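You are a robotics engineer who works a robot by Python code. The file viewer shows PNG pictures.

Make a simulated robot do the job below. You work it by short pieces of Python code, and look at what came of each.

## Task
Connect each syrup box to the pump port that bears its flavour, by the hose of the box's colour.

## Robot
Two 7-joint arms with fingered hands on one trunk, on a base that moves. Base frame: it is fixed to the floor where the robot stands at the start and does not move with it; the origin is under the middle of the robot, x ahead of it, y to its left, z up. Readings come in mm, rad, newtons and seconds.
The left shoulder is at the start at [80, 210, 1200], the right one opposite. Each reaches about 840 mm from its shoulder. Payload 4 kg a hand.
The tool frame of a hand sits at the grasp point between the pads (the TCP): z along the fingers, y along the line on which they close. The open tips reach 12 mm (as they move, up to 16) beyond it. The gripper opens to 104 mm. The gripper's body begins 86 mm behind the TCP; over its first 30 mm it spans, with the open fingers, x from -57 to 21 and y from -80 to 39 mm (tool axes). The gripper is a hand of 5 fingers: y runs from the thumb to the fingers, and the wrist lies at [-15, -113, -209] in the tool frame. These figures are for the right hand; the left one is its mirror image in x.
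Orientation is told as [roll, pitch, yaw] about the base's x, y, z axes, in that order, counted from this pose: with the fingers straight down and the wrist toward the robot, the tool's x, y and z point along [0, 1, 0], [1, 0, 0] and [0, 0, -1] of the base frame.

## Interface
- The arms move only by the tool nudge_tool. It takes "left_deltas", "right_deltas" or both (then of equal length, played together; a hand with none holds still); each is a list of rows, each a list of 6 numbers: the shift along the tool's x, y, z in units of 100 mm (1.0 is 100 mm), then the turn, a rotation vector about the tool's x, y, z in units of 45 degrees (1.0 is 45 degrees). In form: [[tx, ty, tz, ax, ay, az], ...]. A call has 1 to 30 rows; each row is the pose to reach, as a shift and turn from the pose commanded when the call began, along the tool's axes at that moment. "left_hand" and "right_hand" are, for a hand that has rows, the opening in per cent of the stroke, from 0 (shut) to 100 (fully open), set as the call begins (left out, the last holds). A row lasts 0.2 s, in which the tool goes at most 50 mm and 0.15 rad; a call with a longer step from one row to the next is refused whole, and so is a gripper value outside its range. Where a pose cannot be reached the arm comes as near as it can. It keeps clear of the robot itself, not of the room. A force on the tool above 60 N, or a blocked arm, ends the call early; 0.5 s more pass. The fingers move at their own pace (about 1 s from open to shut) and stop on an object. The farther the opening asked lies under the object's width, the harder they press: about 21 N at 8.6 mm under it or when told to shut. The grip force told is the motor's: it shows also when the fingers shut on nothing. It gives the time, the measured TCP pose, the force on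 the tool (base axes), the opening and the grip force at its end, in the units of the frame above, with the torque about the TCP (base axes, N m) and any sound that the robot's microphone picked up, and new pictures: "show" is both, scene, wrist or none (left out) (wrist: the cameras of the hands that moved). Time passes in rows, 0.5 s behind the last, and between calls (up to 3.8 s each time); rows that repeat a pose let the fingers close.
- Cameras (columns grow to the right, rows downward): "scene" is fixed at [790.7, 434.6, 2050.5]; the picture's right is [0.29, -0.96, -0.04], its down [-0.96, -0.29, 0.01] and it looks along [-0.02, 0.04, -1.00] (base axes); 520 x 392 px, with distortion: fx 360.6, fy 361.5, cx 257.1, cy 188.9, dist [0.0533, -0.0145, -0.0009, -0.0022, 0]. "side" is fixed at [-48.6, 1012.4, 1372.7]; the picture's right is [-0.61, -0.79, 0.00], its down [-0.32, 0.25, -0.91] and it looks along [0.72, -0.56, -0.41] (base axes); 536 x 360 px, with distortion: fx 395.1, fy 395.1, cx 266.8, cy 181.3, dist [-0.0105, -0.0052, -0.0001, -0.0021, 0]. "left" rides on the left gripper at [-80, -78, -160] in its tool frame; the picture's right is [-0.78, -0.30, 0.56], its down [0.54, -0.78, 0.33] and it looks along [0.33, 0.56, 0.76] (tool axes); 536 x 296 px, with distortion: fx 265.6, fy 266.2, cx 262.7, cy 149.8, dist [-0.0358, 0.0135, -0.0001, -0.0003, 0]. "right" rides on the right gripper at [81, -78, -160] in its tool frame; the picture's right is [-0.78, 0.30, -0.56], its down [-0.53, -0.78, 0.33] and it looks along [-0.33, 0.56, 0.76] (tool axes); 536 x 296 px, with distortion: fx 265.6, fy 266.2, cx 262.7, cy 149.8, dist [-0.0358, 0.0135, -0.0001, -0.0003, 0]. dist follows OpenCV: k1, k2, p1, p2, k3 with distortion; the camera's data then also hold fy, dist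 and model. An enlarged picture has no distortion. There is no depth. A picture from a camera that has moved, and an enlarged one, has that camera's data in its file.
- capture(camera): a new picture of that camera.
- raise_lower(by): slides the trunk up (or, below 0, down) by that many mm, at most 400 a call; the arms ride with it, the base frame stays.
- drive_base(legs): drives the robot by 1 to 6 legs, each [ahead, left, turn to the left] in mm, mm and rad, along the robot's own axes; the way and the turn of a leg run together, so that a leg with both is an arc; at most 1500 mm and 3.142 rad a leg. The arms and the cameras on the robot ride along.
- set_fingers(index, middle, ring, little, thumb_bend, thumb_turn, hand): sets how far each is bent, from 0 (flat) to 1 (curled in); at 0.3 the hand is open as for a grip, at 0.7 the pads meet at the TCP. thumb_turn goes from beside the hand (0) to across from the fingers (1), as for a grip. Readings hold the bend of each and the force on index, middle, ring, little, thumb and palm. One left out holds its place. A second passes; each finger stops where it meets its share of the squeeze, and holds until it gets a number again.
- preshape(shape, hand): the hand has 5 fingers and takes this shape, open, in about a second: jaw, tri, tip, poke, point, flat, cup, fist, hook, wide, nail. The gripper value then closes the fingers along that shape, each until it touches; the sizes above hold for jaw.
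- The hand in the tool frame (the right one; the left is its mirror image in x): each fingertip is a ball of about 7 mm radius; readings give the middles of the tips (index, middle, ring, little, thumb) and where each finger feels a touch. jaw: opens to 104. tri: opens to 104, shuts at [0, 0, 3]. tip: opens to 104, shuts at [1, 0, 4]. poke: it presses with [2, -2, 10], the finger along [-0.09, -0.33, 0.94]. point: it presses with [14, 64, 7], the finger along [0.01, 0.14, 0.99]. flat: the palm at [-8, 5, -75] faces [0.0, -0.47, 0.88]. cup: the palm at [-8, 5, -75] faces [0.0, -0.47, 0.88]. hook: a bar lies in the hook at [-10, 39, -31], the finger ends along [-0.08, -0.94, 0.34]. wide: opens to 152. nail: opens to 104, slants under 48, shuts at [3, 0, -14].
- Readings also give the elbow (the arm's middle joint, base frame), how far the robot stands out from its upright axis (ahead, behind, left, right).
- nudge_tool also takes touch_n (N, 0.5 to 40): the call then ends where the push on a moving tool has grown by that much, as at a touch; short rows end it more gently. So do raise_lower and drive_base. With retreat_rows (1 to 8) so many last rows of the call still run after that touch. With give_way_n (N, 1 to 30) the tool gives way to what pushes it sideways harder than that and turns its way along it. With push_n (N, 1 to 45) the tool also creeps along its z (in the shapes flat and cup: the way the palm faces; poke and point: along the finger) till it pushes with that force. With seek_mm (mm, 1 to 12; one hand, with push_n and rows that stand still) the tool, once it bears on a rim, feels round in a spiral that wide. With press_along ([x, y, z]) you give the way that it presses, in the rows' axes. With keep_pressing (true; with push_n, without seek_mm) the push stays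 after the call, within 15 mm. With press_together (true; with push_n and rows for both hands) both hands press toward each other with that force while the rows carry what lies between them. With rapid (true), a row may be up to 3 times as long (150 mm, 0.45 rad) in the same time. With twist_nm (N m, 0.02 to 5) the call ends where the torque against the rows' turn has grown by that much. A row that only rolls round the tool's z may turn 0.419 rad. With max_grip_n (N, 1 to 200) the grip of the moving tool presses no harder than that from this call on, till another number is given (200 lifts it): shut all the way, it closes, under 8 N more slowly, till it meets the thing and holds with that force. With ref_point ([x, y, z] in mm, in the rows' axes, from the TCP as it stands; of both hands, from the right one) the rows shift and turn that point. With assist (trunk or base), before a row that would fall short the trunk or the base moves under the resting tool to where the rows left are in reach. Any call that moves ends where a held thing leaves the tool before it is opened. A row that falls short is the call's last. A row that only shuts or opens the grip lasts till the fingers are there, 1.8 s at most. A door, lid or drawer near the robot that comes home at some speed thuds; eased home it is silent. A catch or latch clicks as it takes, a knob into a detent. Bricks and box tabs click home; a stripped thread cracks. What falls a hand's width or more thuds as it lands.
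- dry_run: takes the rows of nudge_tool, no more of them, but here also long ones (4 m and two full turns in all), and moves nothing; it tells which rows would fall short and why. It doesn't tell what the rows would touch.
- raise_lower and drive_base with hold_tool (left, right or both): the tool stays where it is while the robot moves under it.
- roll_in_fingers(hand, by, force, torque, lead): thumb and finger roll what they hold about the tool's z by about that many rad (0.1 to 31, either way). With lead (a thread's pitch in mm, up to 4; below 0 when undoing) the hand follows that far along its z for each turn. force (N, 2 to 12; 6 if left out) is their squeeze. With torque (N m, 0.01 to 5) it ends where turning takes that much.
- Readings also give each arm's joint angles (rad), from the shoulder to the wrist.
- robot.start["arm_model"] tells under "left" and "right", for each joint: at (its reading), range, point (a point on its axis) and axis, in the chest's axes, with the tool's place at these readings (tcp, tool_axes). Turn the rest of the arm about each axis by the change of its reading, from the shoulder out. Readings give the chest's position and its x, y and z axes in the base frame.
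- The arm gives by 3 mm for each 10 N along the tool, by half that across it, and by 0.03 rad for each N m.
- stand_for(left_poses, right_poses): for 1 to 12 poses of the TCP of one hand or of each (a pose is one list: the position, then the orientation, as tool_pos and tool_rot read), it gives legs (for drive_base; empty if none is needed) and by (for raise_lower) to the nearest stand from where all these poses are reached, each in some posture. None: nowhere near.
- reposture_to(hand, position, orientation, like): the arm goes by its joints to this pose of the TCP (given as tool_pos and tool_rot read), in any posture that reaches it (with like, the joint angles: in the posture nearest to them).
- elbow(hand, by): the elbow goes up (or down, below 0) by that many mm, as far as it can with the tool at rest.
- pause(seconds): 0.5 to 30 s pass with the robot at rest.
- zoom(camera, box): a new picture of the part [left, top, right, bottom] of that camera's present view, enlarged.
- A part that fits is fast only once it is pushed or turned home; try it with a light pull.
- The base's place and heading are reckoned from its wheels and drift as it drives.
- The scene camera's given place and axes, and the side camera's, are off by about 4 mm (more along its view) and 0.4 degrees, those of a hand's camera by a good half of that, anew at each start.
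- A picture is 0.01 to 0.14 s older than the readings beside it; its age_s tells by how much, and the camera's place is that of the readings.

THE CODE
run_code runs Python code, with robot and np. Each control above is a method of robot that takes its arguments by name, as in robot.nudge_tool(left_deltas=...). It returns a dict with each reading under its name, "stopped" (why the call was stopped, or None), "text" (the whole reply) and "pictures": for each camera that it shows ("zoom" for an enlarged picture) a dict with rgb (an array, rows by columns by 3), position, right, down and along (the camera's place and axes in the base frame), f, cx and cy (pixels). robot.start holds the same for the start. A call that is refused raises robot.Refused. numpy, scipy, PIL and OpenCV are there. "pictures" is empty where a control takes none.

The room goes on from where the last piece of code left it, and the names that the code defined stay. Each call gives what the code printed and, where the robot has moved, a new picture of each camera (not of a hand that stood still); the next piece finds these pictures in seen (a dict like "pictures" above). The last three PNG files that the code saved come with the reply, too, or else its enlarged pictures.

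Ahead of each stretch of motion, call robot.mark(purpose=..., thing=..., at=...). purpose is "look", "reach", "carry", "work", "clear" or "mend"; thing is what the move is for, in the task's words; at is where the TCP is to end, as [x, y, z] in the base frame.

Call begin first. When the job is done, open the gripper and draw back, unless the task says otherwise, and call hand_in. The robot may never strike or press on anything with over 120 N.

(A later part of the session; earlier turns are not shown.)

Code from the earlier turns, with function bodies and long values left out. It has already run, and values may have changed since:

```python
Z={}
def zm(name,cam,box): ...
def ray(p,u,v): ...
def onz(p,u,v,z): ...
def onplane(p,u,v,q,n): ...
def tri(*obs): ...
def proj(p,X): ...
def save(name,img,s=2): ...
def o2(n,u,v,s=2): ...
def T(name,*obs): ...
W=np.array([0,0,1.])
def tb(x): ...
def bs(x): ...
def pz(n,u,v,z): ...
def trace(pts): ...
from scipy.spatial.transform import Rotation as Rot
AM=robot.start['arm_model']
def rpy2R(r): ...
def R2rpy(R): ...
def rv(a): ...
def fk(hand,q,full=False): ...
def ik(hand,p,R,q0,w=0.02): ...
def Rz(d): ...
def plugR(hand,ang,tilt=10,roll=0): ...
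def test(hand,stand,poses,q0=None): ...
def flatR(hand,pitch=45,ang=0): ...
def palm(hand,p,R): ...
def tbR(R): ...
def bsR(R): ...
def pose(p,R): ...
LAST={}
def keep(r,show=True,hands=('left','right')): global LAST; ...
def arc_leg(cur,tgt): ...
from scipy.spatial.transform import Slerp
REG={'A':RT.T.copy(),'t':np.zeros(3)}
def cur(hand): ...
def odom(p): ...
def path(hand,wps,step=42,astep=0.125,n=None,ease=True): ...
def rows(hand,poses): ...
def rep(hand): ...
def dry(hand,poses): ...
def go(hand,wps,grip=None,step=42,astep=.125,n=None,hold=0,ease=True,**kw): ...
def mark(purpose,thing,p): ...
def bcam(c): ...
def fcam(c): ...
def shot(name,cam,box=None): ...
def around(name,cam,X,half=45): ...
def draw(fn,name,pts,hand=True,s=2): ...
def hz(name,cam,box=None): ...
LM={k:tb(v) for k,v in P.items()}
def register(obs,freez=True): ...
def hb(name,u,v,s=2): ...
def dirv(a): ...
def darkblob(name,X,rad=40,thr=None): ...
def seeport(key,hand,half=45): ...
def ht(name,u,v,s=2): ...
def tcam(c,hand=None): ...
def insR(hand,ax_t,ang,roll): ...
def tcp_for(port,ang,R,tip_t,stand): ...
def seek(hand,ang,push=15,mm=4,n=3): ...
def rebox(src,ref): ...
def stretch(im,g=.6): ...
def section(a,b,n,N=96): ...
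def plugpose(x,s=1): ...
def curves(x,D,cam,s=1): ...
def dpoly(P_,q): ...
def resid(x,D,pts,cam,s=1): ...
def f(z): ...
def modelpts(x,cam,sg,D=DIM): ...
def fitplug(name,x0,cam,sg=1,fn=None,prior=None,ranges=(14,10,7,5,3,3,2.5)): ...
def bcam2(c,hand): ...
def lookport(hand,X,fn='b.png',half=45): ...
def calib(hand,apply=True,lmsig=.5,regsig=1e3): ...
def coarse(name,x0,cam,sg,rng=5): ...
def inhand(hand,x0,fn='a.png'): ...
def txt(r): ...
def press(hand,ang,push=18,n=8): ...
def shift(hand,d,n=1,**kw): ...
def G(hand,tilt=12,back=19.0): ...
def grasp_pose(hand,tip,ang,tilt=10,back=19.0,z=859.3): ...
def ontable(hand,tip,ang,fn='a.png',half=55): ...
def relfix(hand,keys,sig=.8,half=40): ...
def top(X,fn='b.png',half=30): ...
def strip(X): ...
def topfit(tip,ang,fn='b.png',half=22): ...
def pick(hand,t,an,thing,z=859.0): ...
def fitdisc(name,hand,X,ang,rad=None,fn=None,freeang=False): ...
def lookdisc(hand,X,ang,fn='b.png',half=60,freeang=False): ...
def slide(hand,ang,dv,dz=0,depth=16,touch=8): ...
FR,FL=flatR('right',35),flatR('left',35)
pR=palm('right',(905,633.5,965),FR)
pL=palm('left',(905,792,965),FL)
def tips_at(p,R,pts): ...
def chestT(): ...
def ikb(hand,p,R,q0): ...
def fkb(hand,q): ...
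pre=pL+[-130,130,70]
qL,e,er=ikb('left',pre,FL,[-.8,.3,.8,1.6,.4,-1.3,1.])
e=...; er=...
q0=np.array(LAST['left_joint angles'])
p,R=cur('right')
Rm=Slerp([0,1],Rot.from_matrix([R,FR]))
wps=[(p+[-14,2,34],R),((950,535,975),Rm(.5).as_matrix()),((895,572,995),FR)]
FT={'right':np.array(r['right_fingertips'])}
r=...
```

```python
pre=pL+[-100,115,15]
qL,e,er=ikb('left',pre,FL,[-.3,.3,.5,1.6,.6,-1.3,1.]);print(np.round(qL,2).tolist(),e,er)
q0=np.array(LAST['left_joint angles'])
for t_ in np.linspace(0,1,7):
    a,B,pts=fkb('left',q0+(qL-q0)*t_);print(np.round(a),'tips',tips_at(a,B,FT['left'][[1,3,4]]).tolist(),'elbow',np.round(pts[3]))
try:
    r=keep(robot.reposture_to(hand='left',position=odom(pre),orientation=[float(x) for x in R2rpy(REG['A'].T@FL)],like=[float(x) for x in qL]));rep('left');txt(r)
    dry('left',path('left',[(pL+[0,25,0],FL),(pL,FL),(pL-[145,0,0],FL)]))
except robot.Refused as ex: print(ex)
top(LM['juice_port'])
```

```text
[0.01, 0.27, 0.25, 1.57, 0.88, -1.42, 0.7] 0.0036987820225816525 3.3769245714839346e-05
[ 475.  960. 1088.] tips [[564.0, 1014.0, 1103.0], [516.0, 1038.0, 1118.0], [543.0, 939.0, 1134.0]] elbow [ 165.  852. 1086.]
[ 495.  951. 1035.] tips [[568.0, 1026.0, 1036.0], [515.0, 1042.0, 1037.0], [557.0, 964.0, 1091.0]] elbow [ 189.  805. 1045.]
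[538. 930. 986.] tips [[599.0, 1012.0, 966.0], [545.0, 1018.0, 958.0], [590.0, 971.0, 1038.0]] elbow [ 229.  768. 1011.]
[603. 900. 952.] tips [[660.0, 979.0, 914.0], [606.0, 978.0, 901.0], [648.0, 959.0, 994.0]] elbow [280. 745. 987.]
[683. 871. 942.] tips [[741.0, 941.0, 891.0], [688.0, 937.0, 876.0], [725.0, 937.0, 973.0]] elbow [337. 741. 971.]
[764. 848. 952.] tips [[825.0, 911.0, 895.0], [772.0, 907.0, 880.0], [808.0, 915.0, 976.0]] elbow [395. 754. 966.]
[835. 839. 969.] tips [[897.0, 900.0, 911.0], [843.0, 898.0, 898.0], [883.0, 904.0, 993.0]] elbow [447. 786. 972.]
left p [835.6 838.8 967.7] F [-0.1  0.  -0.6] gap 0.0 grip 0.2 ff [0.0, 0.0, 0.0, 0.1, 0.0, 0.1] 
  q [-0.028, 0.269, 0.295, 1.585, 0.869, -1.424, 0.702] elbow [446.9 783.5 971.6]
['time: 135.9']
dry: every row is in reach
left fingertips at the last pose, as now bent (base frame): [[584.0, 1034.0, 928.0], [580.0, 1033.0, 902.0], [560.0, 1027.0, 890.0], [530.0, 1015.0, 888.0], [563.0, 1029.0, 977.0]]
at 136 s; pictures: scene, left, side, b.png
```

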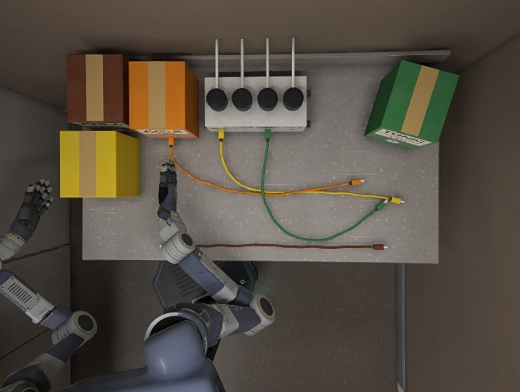

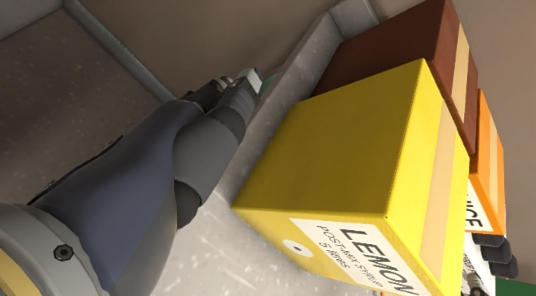

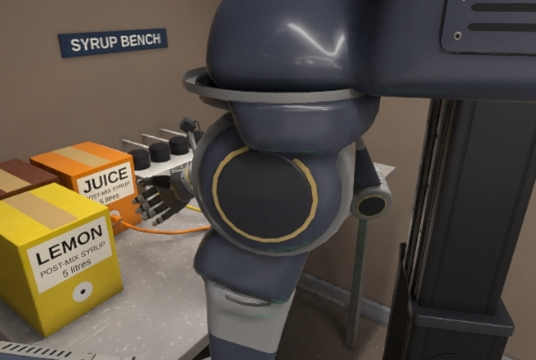

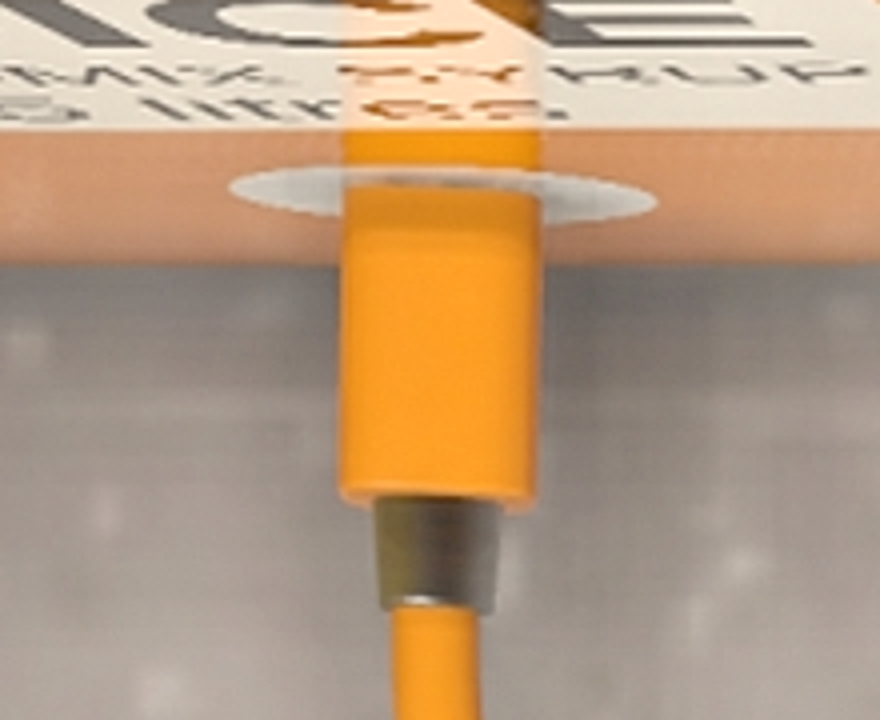

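```python
def go2(wl,wr,step=35,astep=.125,n=None,hold=0,**kw):
    if n is None: n=max(len(path('left',wl,step,astep)),len(path('right',wr,step,astep)))
    a,b=path('left',wl,step,astep,n),path('right',wr,step,astep,n);a+=[a[-1]]*hold;b+=[b[-1]]*hold
    r=keep(robot.nudge_tool(left_deltas=rows('left',a),right_deltas=rows('right',b),**kw));rep('left');rep('right');txt(r);return r
mark('reach','lemon box',pR)
r=go2([(pL+[-30,55,4],FL),(pL+[0,21,0],FL)],[(pR+[-12,-55,18],FR),(pR+[0,-21,0],FR)],step=25)
mid=np.array([945,712.8,941])
def refpt(mid):
    p,R=cur('right');return [float(x) for x in R.T@(np.array(mid)-p)]
r=keep(robot.nudge_tool(left_deltas=[[0]*6]*10,right_deltas=[[0]*6]*10,push_n=30,press_together=True,ref_point=refpt(mid)));rep('left');rep('right');txt(r)
print(r['left_touch'],r['right_touch'])
```

```text
left p [932.5 744.2 954.6] F [ 0.1 -0.3 -0.2] gap 0.0 grip 0.0 ff [0.0, 0.1, 0.0, 0.1, 0.0, 0.0] 
  q [-0.227, 0.398, 0.12, 1.361, 0.757, -1.089, 0.88] elbow [484.7 784.2 982.9]
right p [932.9 682.4 954.7] F [ 0.2 -0.6  0. ] gap 0.0 grip 0.0 ff [0.0, 0.1, 0.1, 0.0, 0.1, 0.0] 
  q [-0.958, -0.037, 0.665, 1.84, -0.229, -0.812, 2.145] elbow [548.7 359.3 966.8]
['time: 137.9']
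left p [933.8 731.3 958.4] F [ 3.5 30.2 -0.4] gap 0.0 grip 0.1 ff [0.4, 1.1, 1.5, 1.1, 25.1, 0.0] 
  q [-0.258, 0.387, 0.115, 1.381, 0.738, -1.065, 0.941] elbow [481.5 778.3 980.9]
right p [937.2 695.1 956.4] F [ -5.3 -30.9   2.3] gap 0.0 grip 0.1 ff [0.0, 0.9, 0.6, 0.3, 29.2, 0.1] 
  q [-0.965, 0.01, 0.651, 1.799, -0.297, -0.81, 2.197] elbow [551.3 374.2 965.1]
['time: 140.4']
[[-10.7, 93.9, -19.5], [9.5, 104.3, -15.8], [32.1, 95.9, -21.1], [55.3, 73.5, -33.6], [-20.9, -3.0, -70.1]] [None, [-10.7, 103.1, -13.8], [-32.3, 94.8, -18.1], [-54.7, 72.5, -31.0], [20.1, -4.3, -71.7]]
at 140 s; pictures: scene, right, left, side
```

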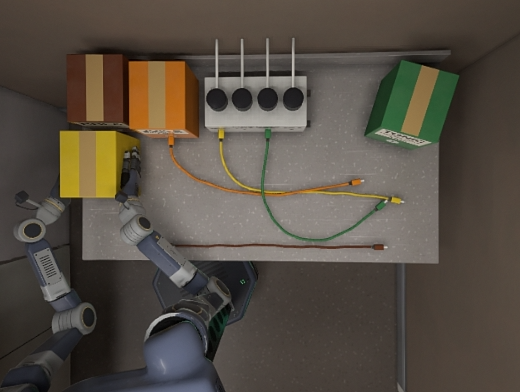

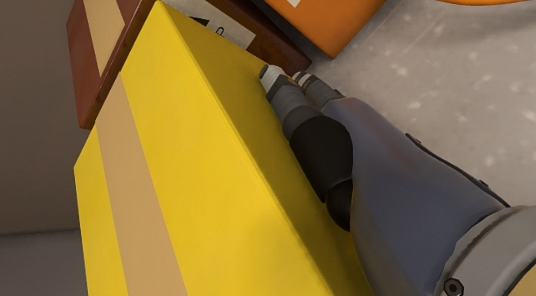

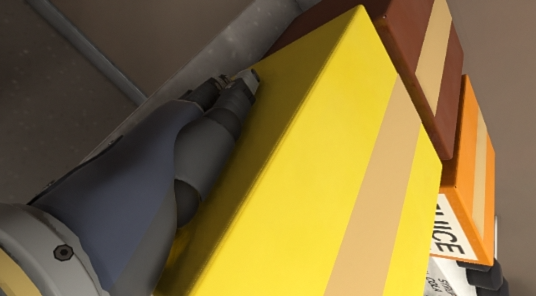

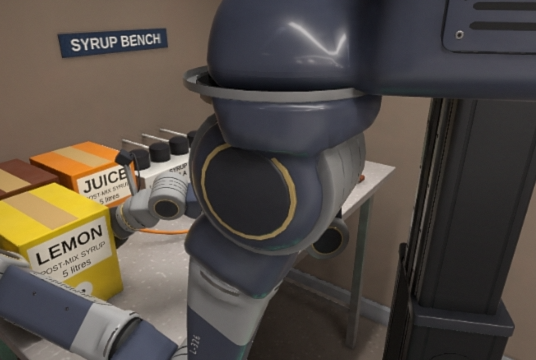

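```python
def carry2(mid,d,yaw=0,n=6,push=32,prof=None):
    s_=np.array(prof) if prof is not None else (1-np.cos(np.pi*np.arange(1,n+1)/n))/2
    out={}
    for h in('left','right'):
        p,R=cur(h);out[h+'_deltas']=[[float(x) for x in np.r_[R.T@(np.array(d)*k)/100,R.T@np.array([0,0,np.radians(yaw)*k])/(np.pi/4)]] for k in s_]
    r=keep(robot.nudge_tool(**out,push_n=push,press_together=True,ref_point=refpt(mid)));rep('left');rep('right');txt(r);return r
def boxtop(name,colour,guess,fn='b.png'):
    """zoom on a box top"""
    around(name,'scene',guess,62);save(fn,Z[name]['rgb'],2)
mark('carry','lemon box',cur('right')[0]-[150,0,0])
r=carry2(mid,[-40,0,0],n=7)
```

```text
left p [892.6 731.6 958.8] F [13.1 29.6  1.8] gap 0.0 grip 0.0 ff [4.0, 1.7, 1.6, 0.5, 21.8, 0.0] 
  q [-0.244, 0.246, 0.126, 1.571, 0.744, -1.115, 0.949] elbow [440.3 771.2 971.1]
right p [895.7 695.4 953.1] F [ 13.2 -30.6   1.6] gap 96.0 grip 0.0 ff [1.1, 3.5, 0.6, 0.1, 24.8, 0.1] 
  q [-1.038, -0.117, 0.555, 1.904, -0.401, -0.88, 2.402] elbow [548.6 330.  968.2]
['time: 142.3']
at 142 s; pictures: scene, right, left, side
```

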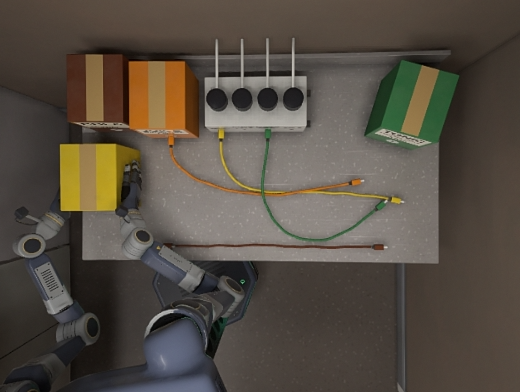

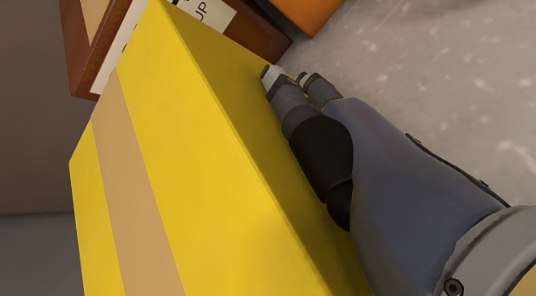

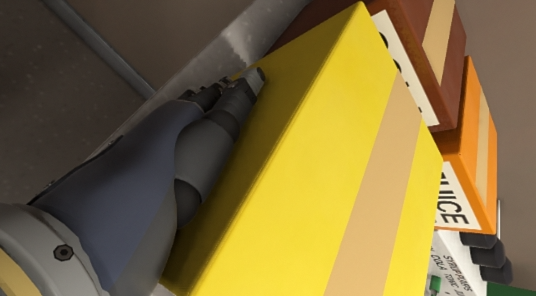

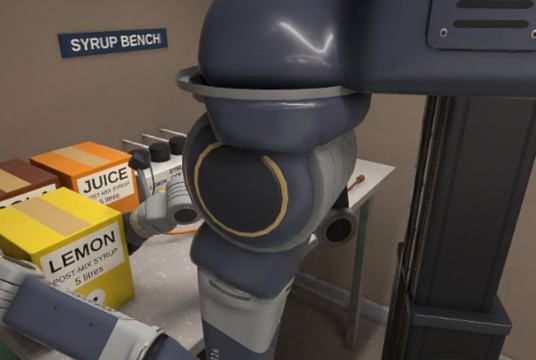

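```python
mid=np.array([907,712.8,941]);Q=Rz(-11);d=np.array([-110,0,0])
for h in('left','right'):
    p,R=cur(h);dry(h,path(h,[(mid+d+Q@(p-mid),Q@R)]))
```

```text
dry: every row is in reach
left fingertips at the last pose, as now bent (base frame): [[592.0, 1017.0, 927.0], [588.0, 1016.0, 902.0], [567.0, 1014.0, 890.0], [534.0, 1010.0, 887.0], [572.0, 1016.0, 978.0]]
dry: every row is in reach
right fingertips at the last pose, as now bent (base frame): [[603.0, 880.0, 926.0], [600.0, 880.0, 902.0], [580.0, 877.0, 890.0], [547.0, 871.0, 885.0], [584.0, 876.0, 976.0]]
at 142 s; pictures: scene, side
```

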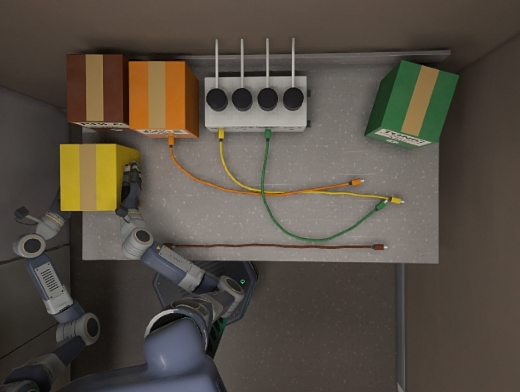

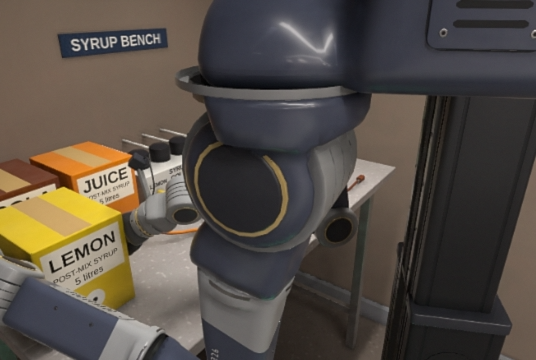

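```python
r=carry2(mid,d,yaw=-11,n=12)
```

```text
left p [780.7 735.9 956.1] F [18.4 32.5 -1.2] gap 0.0 grip 0.0 ff [1.9, 3.6, 2.6, 0.2, 27.5, 0.0] 
  q [-0.136, 0.021, 0.204, 1.796, 0.939, -1.379, 0.707] elbow [377.1 757.1 966.3]
right p [780.6 699.7 955.5] F [  5.8 -34.2   0.6] gap 0.0 grip 0.1 ff [0.2, 0.1, 1.4, 1.1, 30.0, 0.0] 
  q [-1.058, -0.169, 0.002, 1.958, -0.923, -1.339, 3.03] elbow [558.5 309.9 974.1]
['time: 145.3']
at 145 s; pictures: scene, right, left, side
```

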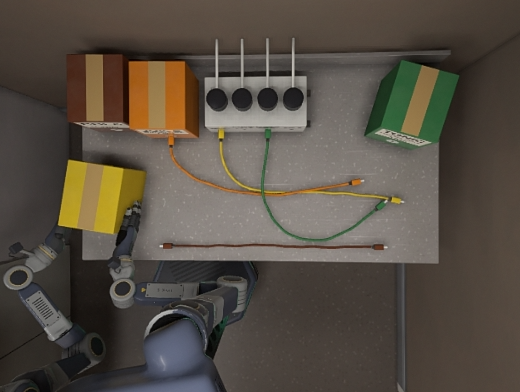

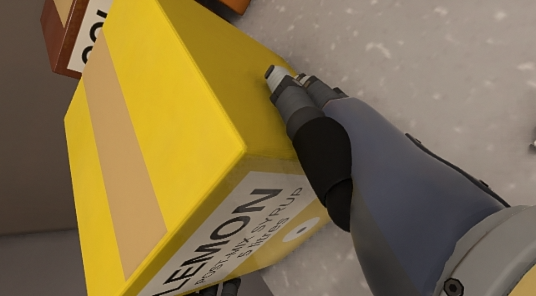

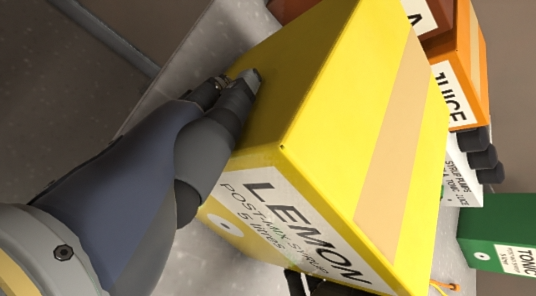

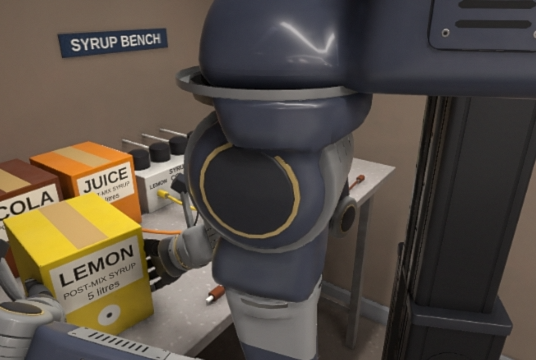

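```python
around('bx','scene',[850,713,1035],62);save('b.png',Z['bx']['rgb'],2)
around('cp','scene',[1064,691,896],30);save('c.png',Z['cp']['rgb'],2)
print(r['left_touch'],r['right_touch'])
```

```text
[[-12.7, 93.8, -19.7], [11.4, 104.4, -15.1], [33.1, 94.7, -20.7], [54.7, 72.8, -31.5], [-24.4, 3.4, -67.9]] [None, None, [-34.1, 95.0, -19.0], [-55.3, 72.9, -31.8], [20.6, 0.8, -70.0]]
at 145 s; pictures: b.png, c.png
```

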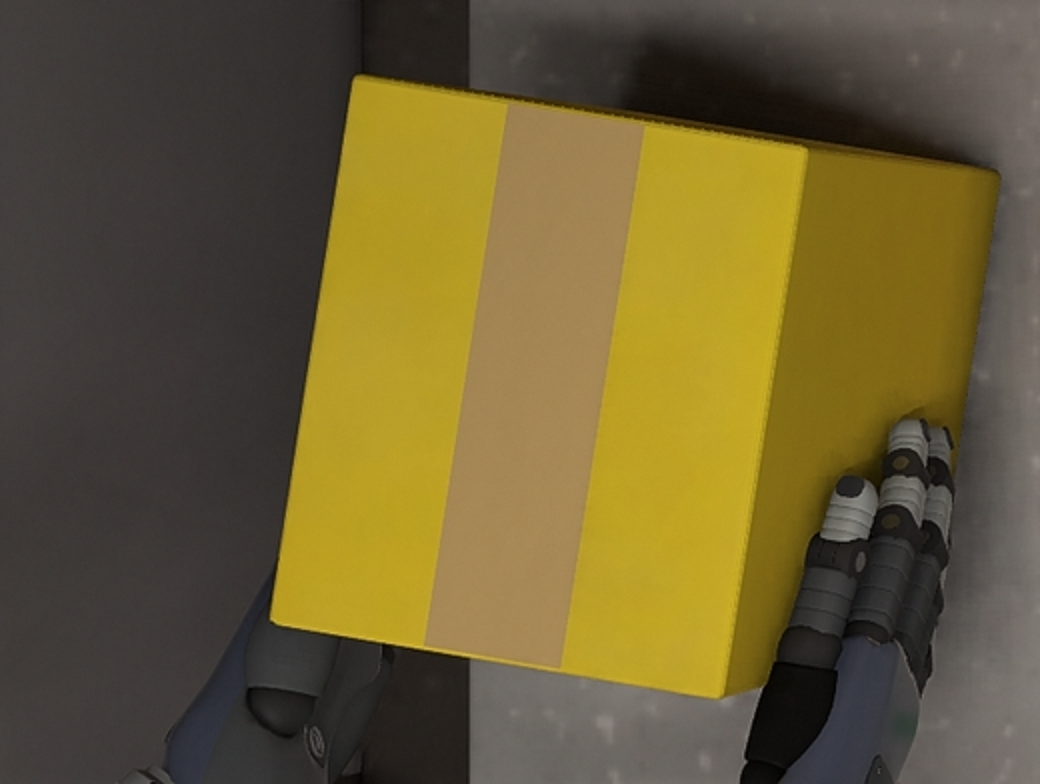

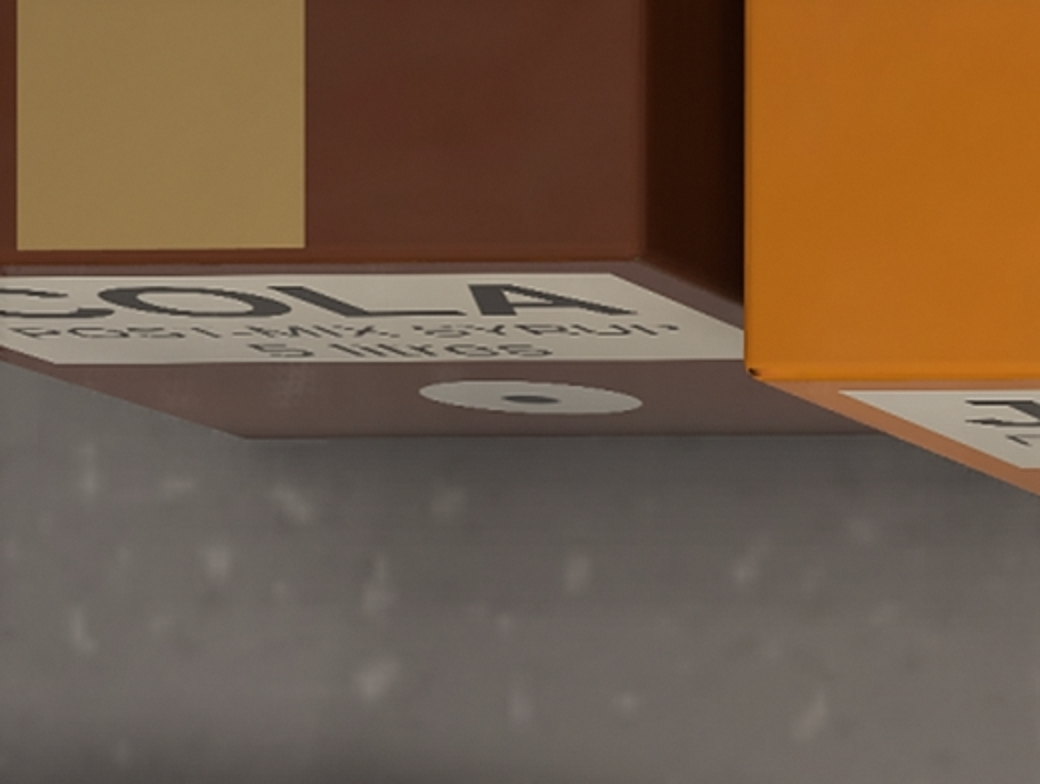

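```python
def fz(name,u,v,z,s=2):
    c,u,v=o2(name,u,v,s);return onz(fcam(c),u,v,z)
C=np.array([fz('bx',u,v,1036) for u,v in[(352,73),(808,146),(722,699),(269,623)]]);print(C,C.mean(0))
e=C[0]+C[1]-C[2]-C[3];print('yaw',np.degrees(np.arctan2(e[1],e[0])),'BR bottom',fz('bx',1001,171,848.5))
C0=np.array([tb(onz(Z['t_left'],u,v,1036)) for u,v in[(65,220),(184,220),(184,365),(65,364)]]);print(C0,C0.mean(0))
print('cola port',fz('cp',530,399,897.5), 'face',fz('cp',250,438,848.5),fz('cp',860,434,848.5))
```

```text
[[ 959.4  769.3 1036. ]
 [ 934.5  612.2 1036. ]
 [ 748.   642.  1036. ]
 [ 772.8  798.6 1036. ]] [ 853.7  705.5 1036. ]
yaw -8.997900399687506 BR bottom [934.  612.3 848.5]
[[1039.8  791.6 1036. ]
 [1038.8  633.1 1036. ]
 [ 850.3  633.3 1036. ]
 [ 851.3  792.1 1036. ]] [ 945.1  712.5 1036. ]
cola port [1064.6  691.   897.5] face [1065.1  767.6  848.5] [1065.2  647.6  848.5]
at 145 s; pictures: none, as the robot has not moved
```

```python
mark('mend','lemon box',cur('right')[0]+[15,0,0])
a=dirv(-9);b=dirv(81)
(pl,Rl),(pr,Rr)=cur('left'),cur('right');Q=Rz(1)
r=go2([(pl+b*24+a*12,Rl),(pl+b*28+a*50-[0,0,4],Q@Rl),(pl+b*24+a*80-[0,0,8],Q@Rl)],[(pr-b*24+a*12,Rr),(pr-b*28+a*50-[0,0,4],Q@Rr),(pr-b*24+a*80-[0,0,8],Q@Rr)],step=25)
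mid=np.array([853.7,705.5,941])
r=keep(robot.nudge_tool(left_deltas=[[0]*6]*9,right_deltas=[[0]*6]*9,push_n=45,press_together=True,ref_point=refpt(mid)));rep('left');rep('right');txt(r)
mark('carry','lemon box',cur('right')[0]-[62,0,0])
r=carry2(mid,[-64,3,2],yaw=-2,n=9,push=45)
around('bx','scene',[810,713,1035],62);save('b.png',Z['bx']['rgb'],2)
```

```text
left p [855.1 729.2 947.9] F [0.6 1.1 0.2] gap 0.0 grip 0.1 ff [1.5, 0.0, 0.0, 0.1, 0.0, 0.1] 
  q [-0.188, 0.253, 0.152, 1.524, 0.867, -1.293, 0.728] elbow [443.7 773.9 973. ]
right p [847.9 678.8 945.2] F [0.3 0.1 0. ] gap 0.0 grip 0.0 ff [0.1, 0.0, 0.0, 0.0, 0.1, 0.0] 
  q [-0.599, -0.188, -0.093, 1.937, -0.787, -1.042, 2.791] elbow [527.9 316.2 976. ]
['time: 147.0']
left p [855.9 716.6 950.2] F [12.1 42.7  1.9] gap 0.0 grip 0.1 ff [1.5, 2.1, 2.2, 2.5, 36.6, 0.1] 
  q [-0.229, 0.206, 0.136, 1.581, 0.85, -1.229, 0.799] elbow [431.6 770.5 968.7]
right p [847.3 679.5 944.4] F [ -4.8 -20.2  -2.4] gap 0.0 grip 0.0 ff [0.0, 0.2, 0.4, 1.1, 15.1, 0.1] 
  q [-0.593, -0.202, -0.094, 1.943, -0.792, -1.025, 2.81] elbow [525.8 312.  977.8]
['time: 149.3']
left p [781.4 711.1 951.8] F [21.7 34.4 -0.3] gap 96.0 grip 0.0 ff [0.2, 2.8, 2.8, 2.5, 30.0, 0.0] 
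  q [-0.19, -0.005, 0.175, 1.805, 0.922, -1.326, 0.733] elbow [368.6 758.5 968.4]
right p [774.4 674.5 945.5] F [  0.9 -37.9  -5.1] gap 95.9 grip 0.0 ff [1.3, 1.1, 1.3, 1.5, 31.5, 0.0] 
  q [-0.641, -0.278, -0.353, 1.983, -1.021, -1.246, 3.051] elbow [521.7 292.1 984.9]
['time: 151.8']
at 152 s; pictures: scene, right, left, side, b.png
```

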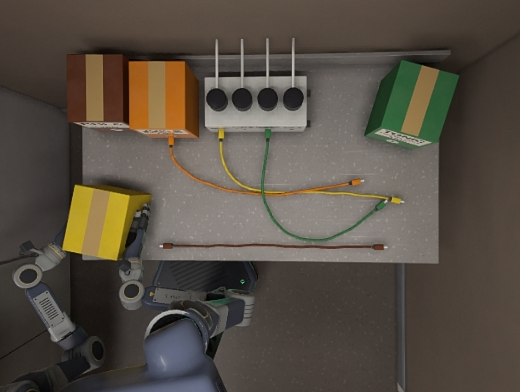

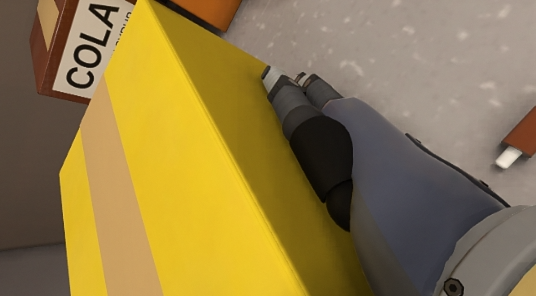

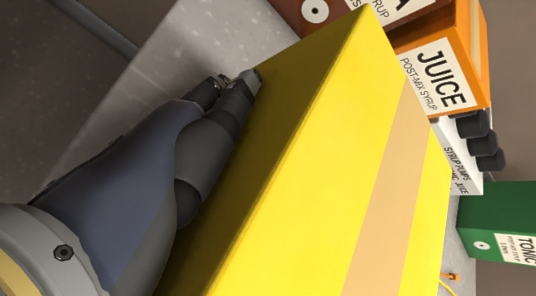

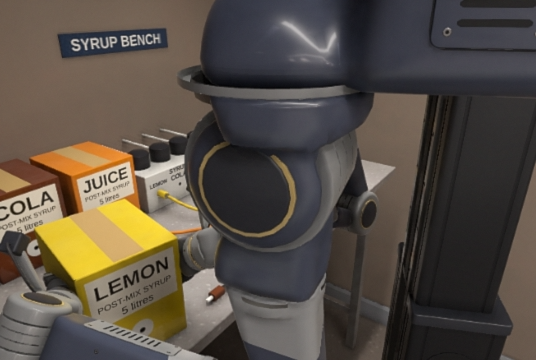

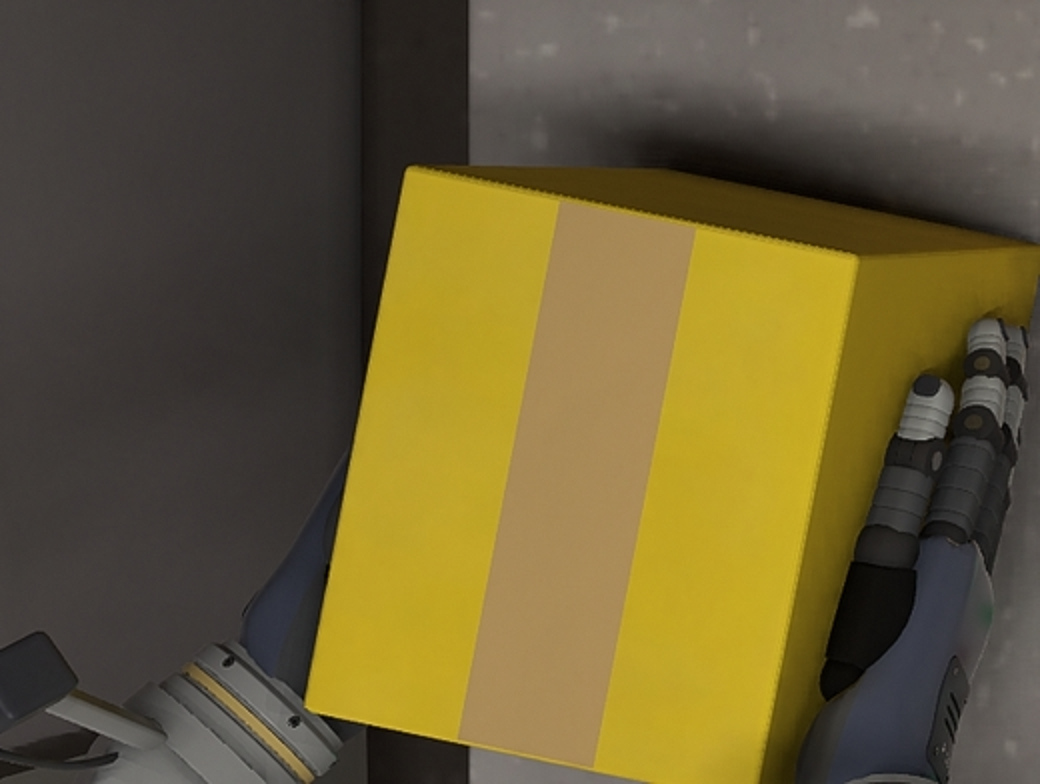

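```python
C=np.array([fz('bx',u,v,1036) for u,v in[(406,165),(860,254),(305,711)]]);print(C)
cen=(C[1]+C[2])/2;e=C[0]-C[2];yaw=np.degrees(np.arctan2(e[1],e[0]));print(cen,yaw)
OBST={'lemon':[cen[:2].copy(),yaw,94,79,1036],'cola':[np.array([1158.5,691]),0,94,79,1036],'juice':[np.array([1139,515.7]),0,94,79,1036],'pump':[np.array([1140,241]),0,76,155,955],'caps':[np.array([1125,241]),0,32,145,1005],'tonic':[np.array([1114,-213.5]),-17,94,79,1036],'table':[np.array([958,241]),0,322,586,846.3]}
def sdf(P_,o):
    c,yw,a,b,top_=o;q=(P_-[c[0],c[1],0])@Rz(yw);d=np.c_[abs(q[:,0])-a,abs(q[:,1])-b,np.maximum(q[:,2]-top_,800-q[:,2])]
    return np.linalg.norm(np.maximum(d,0),axis=1)+np.minimum(d.max(1),0)
def handpts(hand,shape):
    body=[([-15,-113,-209],48),([-15,-80,-165],38),([-15,-55,-132],36),([0,-25,-103],22),([-35,-25,-103],22),([12,22,-76],12),([-10,25,-76],12),([-28,22,-76],12),([-46,15,-80],12),([81,-82,-168],22),([45,-80,-165],9),([8,-20,-78],16)]
    if shape=='flat': body+=[(list(t*[1 if hand=='right' else -1,1,1]),8) for t in FT[hand]]+[([11,60,-52],10),([-50,45,-55],9),([35,22,-62],11)]
    else:
        g={'tri':28,'triwide':59,'shut':13}[shape];body+=[([9,g,4],7),([-9,g,4],7),([0,-g,3],7),([10,g*.5+28,-32],10),([-9,g*.5+28,-32],10),([2,-g*.6-14,-30],10),([-28,30,-42],10),([-45,22,-50],10)]
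    P_=np.array([b[0] for b in body],float)*[1 if hand=='right' else -1,1,1];return P_,np.array([b[1] for b in body])
def clear(hand,shape,poses):
    P_,rad=handpts(hand,shape);out={}
    for k,o in OBST.items():
        D=np.array([sdf(P_@R.T+p,o)-rad for p,R in poses]);i,j=np.unravel_index(D.argmin(),D.shape)
        if D.min()<60: out[k]=(round(float(D.min())),int(i),int(j))
    print('clearance (mm,row,part) of',len(poses),out)
a=LM['bL_tip']-LM['bL_col'];ang=np.degrees(np.arctan2(a[1],a[0]))
pg,Rg=grasp_pose('right',LM['bL_tip'],ang);p,R=cur('right');Rm=Slerp([0,1],Rot.from_matrix([R,Rg]));b=dirv(79)
wr=[(p-b*32+[6,0,2],R),((745,575,965),Rm(.35).as_matrix()),(pg+[4,-8,60],Rg)]
ps_=path('right',wr);clear('right','flat',ps_[2:]);dry('right',ps_);clear('right','triwide',ps_[-1:]);clear('right','tri',[(pg,Rg)])
```

```text
[[ 888.4  750.6 1036. ]
 [ 858.5  594.3 1036. ]
 [ 703.   786.1 1036. ]]
[ 780.8  690.2 1036. ] -10.839903402656079
clearance (mm,row,part) of 14 {'lemon': (38, 0, 11), 'table': (34, 0, 15)}
dry: every row is in reach
right fingertips at the last pose, as now bent (base frame): [[591.0, 785.0, 957.0], [609.0, 768.0, 948.0], [608.0, 744.0, 950.0], [595.0, 716.0, 957.0], [547.0, 794.0, 983.0]]
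clearance (mm,row,part) of 1 {}
clearance (mm,row,part) of 1 {'table': (0, 0, 13)}
at 152 s; pictures: scene, side
```

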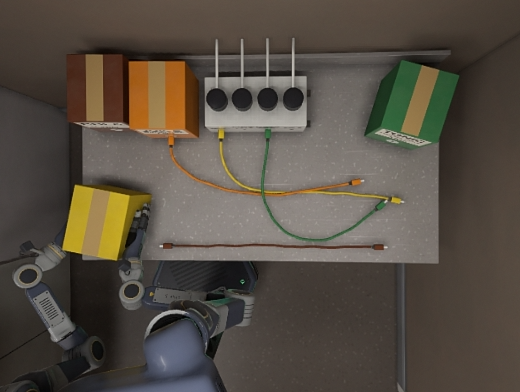

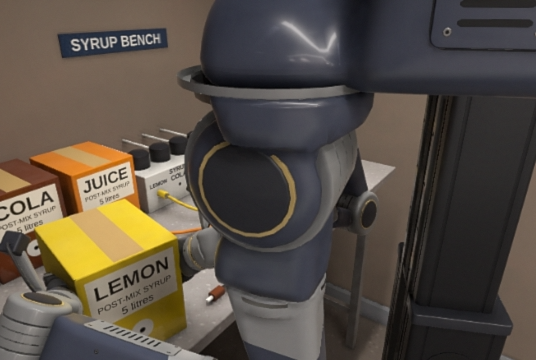

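```python
mark('clear','lemon box',wr[0][0])
pl,Rl=cur('left');pr,Rr=cur('right')
r=go2([(pl+b*45+[10,0,0],Rl)],[(pr-b*34+[6,0,2],Rr)],n=3)
mark('reach','brown hose',pg)
r=go('right',wr[1:],step=30,astep=.135)
r=keep(robot.preshape(shape='tri',hand='right'))
r=go('right',[(pg+[0,0,22],Rg)],grip=40,step=14)
t,an,x=ontable('right',LM['bL_tip'],ang)
around('bx','scene',[790,690,1035],62);save('b.png',Z['bx']['rgb'],2)
```

```text
left p [791.9 737.2 948.9] F [ 0.1  0.3 -0.4] gap 0.3 grip 0.0 ff [0.0, 0.0, 0.0, 0.0, 0.0, 0.1] 
  q [-0.145, 0.093, 0.206, 1.705, 0.929, -1.408, 0.667] elbow [399.6 763.6 965.5]
right p [769.3 657.9 950.6] F [-0.7  0.1 -0.3] gap 0.0 grip 0.0 ff [0.1, 0.0, 0.0, 0.1, 0.1, 0.0] 
  q [-0.487, -0.358, -0.442, 2.039, -1.047, -1.18, 2.991] elbow [495.8 279.9 992.1]
['time: 153.0']
right p [690.2 524.8 920. ] F [ 0.3 -0.1  0. ] gap 0.0 grip 0.1 ff [0.1, 0.0, 0.0, 0.1, 0.1, 0.0] 
  q [-0.911, -0.649, -0.056, 2.435, -0.637, -1.492, 1.393] elbow [ 521.7  192.2 1037.8]
right p [688.9 534.3 882. ] F [-0.4  0.  -0.3] gap 39.5 grip 0.0 ff [0.0, 0.0, 0.0, 0.0, 0.0, 0.0] 
  q [-0.927, -0.649, -0.056, 2.307, -0.648, -1.395, 1.475] elbow [ 522.8  189.1 1035.8]
ot71 front [14.2 -3.4 28.5] pitch,yaw,roll [9.2 0.3 3.7] tip [27.8 -3.3 30.7] inliers 105 / 129
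tip bench [685.1 567.  856.5] ang 90.4 slope 0.7
at 159 s; pictures: scene, right, left, side, a.png, b.png
```

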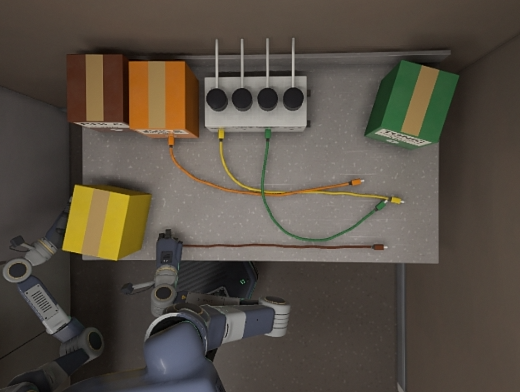

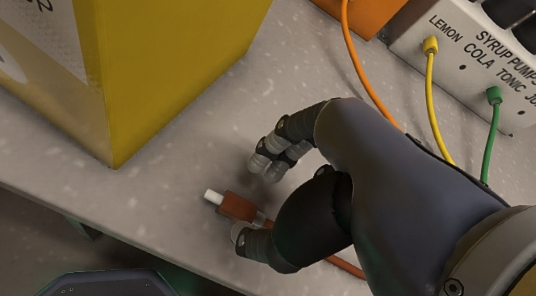

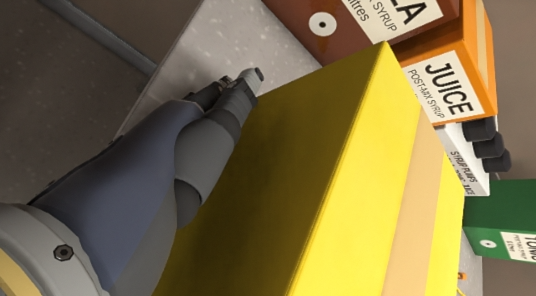

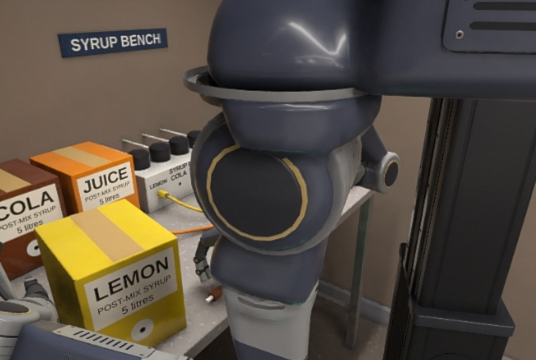

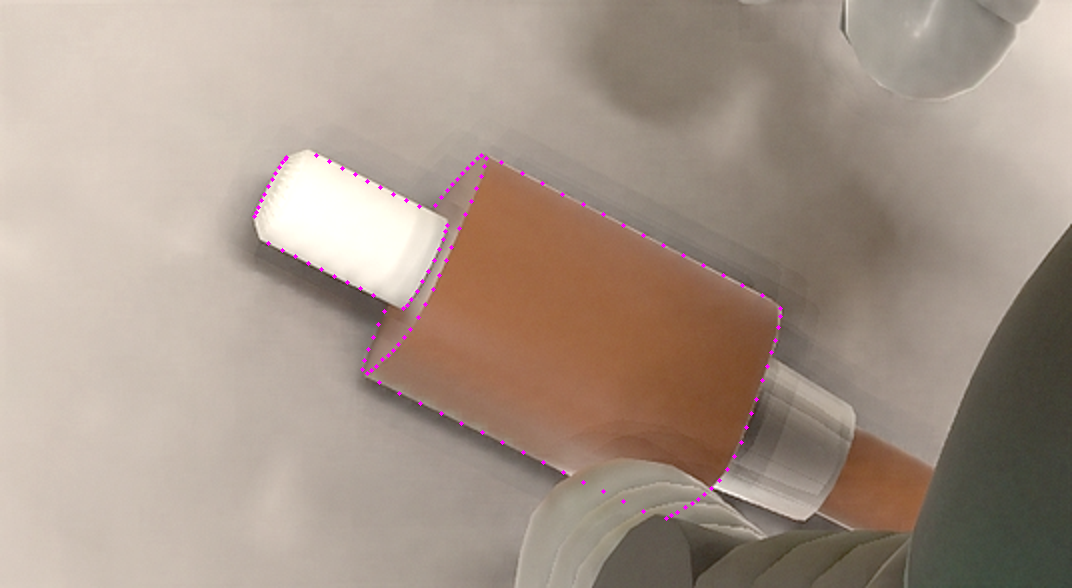

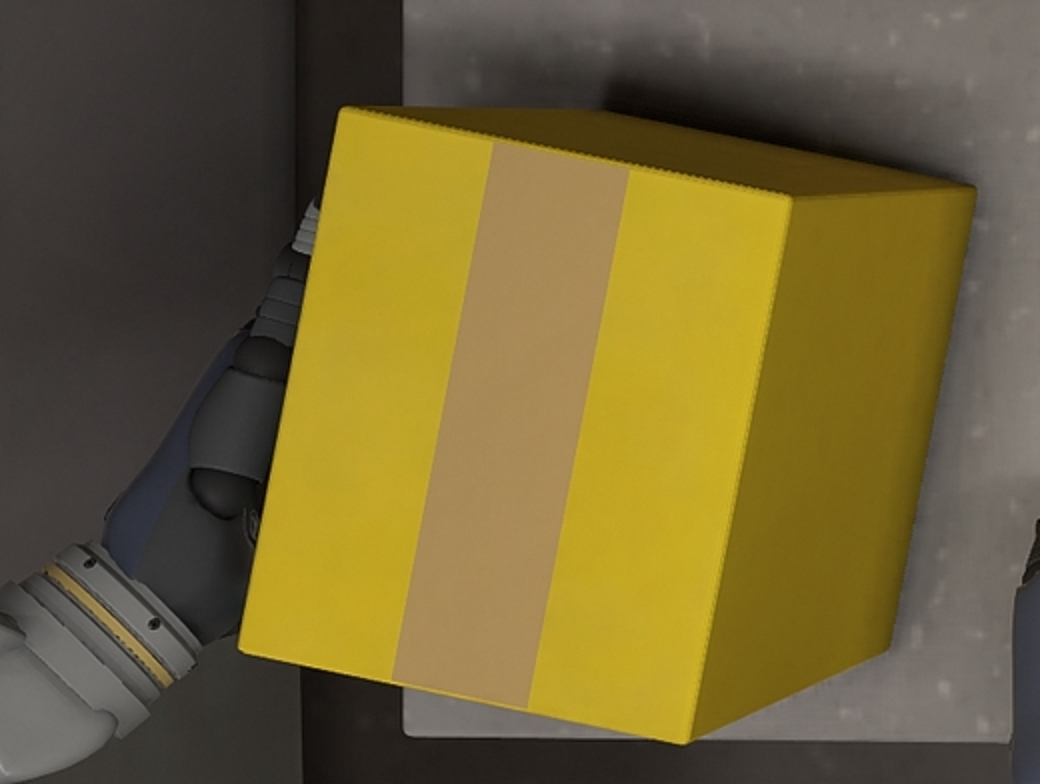

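```python
xg,tip_t,ax_t=pick('right',t,an,'brown hose',z=860.0)
LM['cola_port']=np.array([1064.8,691.0,896.4]);port=LM['cola_port'].copy()
Ri=insR('right',ax_t,0,25)
mark('carry','brown hose',tcp_for(port,0,Ri,tip_t,0))
r=keep(robot.raise_lower(by=70));rep('right');rep('left')
def armclear(hand,poses,sw=(-25,0,25)):
    c,Cc=chestT();S_=c+Cc@np.array(AM[hand]['point'][1]);out={}
    for i,(p,R) in enumerate(poses):
        w=p+R@np.array([-15 if hand=='right' else 15,-113,-209]);d=w-S_;Ld=np.linalg.norm(d);d/=Ld;rr=np.sqrt(max(1,301**2-Ld**2/4))
        dn=-W+d*d[2];dn/=np.linalg.norm(dn)
        for s_ in sw:
            e=(S_+w)/2+rr*(rv(d*np.radians(s_))@dn);P_=np.array([e+(w-e)*k for k in np.linspace(0,1,8)]);rad=np.r_[62,[48]*7]
            for k,o in OBST.items():
                m=float((sdf(P_,o)-rad).min())
                if m<out.get(k,(70,))[0]: out[k]=(round(m),i,s_)
    print('arm clearance',out,'reach',round(Ld))
p,R=cur('right');Rm=Slerp([0,1],Rot.from_matrix([R,Ri]));ps=tcp_for(port,0,Ri,tip_t,55)
wps=[((800,520,945),Rm(.2).as_matrix()),((920,545,950),Rm(.6).as_matrix()),((968,630,930),Rm(.95).as_matrix()),(ps,Ri)]
ps_=path('right',wps+[(tcp_for(port,0,Ri,tip_t,-16),Ri)],step=30);clear('right','shut',ps_);armclear('right',ps_);dry('right',ps_)
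```

```text
right p [686.6 533.5 858.4] F [ 0.8 -0.2 -0.1] gap 40.2 grip 0.1 ff [0.0, 0.0, 0.1, 0.0, 0.0, 0.0] 
  q [-0.92, -0.661, -0.068, 2.238, -0.667, -1.335, 1.532] elbow [ 520.1  189.3 1040.1]
right p [686.6 533.4 858.7] F [ 0.6 -0.2  0.1] gap 11.8 grip 20.6 ff [9.1, 10.6, 0.1, 0.0, 19.8, 0.0] 
  q [-0.92, -0.661, -0.068, 2.239, -0.667, -1.337, 1.532] elbow [ 520.1  189.3 1040.1]
['time: 162.0']
[[9.1, 5.7, 3.9], [-7.2, 6.9, 3.8], None, None, [0.1, -13.1, 2.8]]
ih72 front [18.2 -4.   6.4] pitch,yaw,roll [ 9.1 -1.7  2.8] tip [31.9 -4.4  8.6] inliers 109 / 129
right p [686.5 535.  929.3] F [-0.1 -0.3 -0.5] gap 9.9 grip 21.3 ff [9.4, 10.3, 0.0, 0.1, 19.9, 0.0] 
  q [-0.932, -0.661, -0.059, 2.236, -0.665, -1.337, 1.541] elbow [ 521.3  184.9 1109.6]
left p [ 791.6  737.2 1018. ] F [-0.3  1.2 -0.2] gap 0.3 grip 0.0 ff [0.1, 0.0, 0.1, 0.0, 0.1, 0.1] 
  q [-0.131, 0.093, 0.192, 1.702, 0.93, -1.407, 0.667] elbow [ 397.6  760.  1036.3]
clearance (mm,row,part) of 21 {'lemon': (29, 16, 2), 'cola': (1, 20, 12), 'juice': (27, 20, 5), 'table': (35, 17, 13)}
arm clearance {'lemon': (34, 16, 0), 'cola': (65, 20, -25)} reach 582
dry: every row is in reach
right fingertips at the last pose, as now bent (base frame): [[811.0, 993.0, 898.0], [795.0, 989.0, 896.0], [773.0, 966.0, 962.0], [761.0, 962.0, 966.0], [796.0, 1013.0, 911.0]]
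at 163 s; pictures: scene, right, left, side, a.png
```

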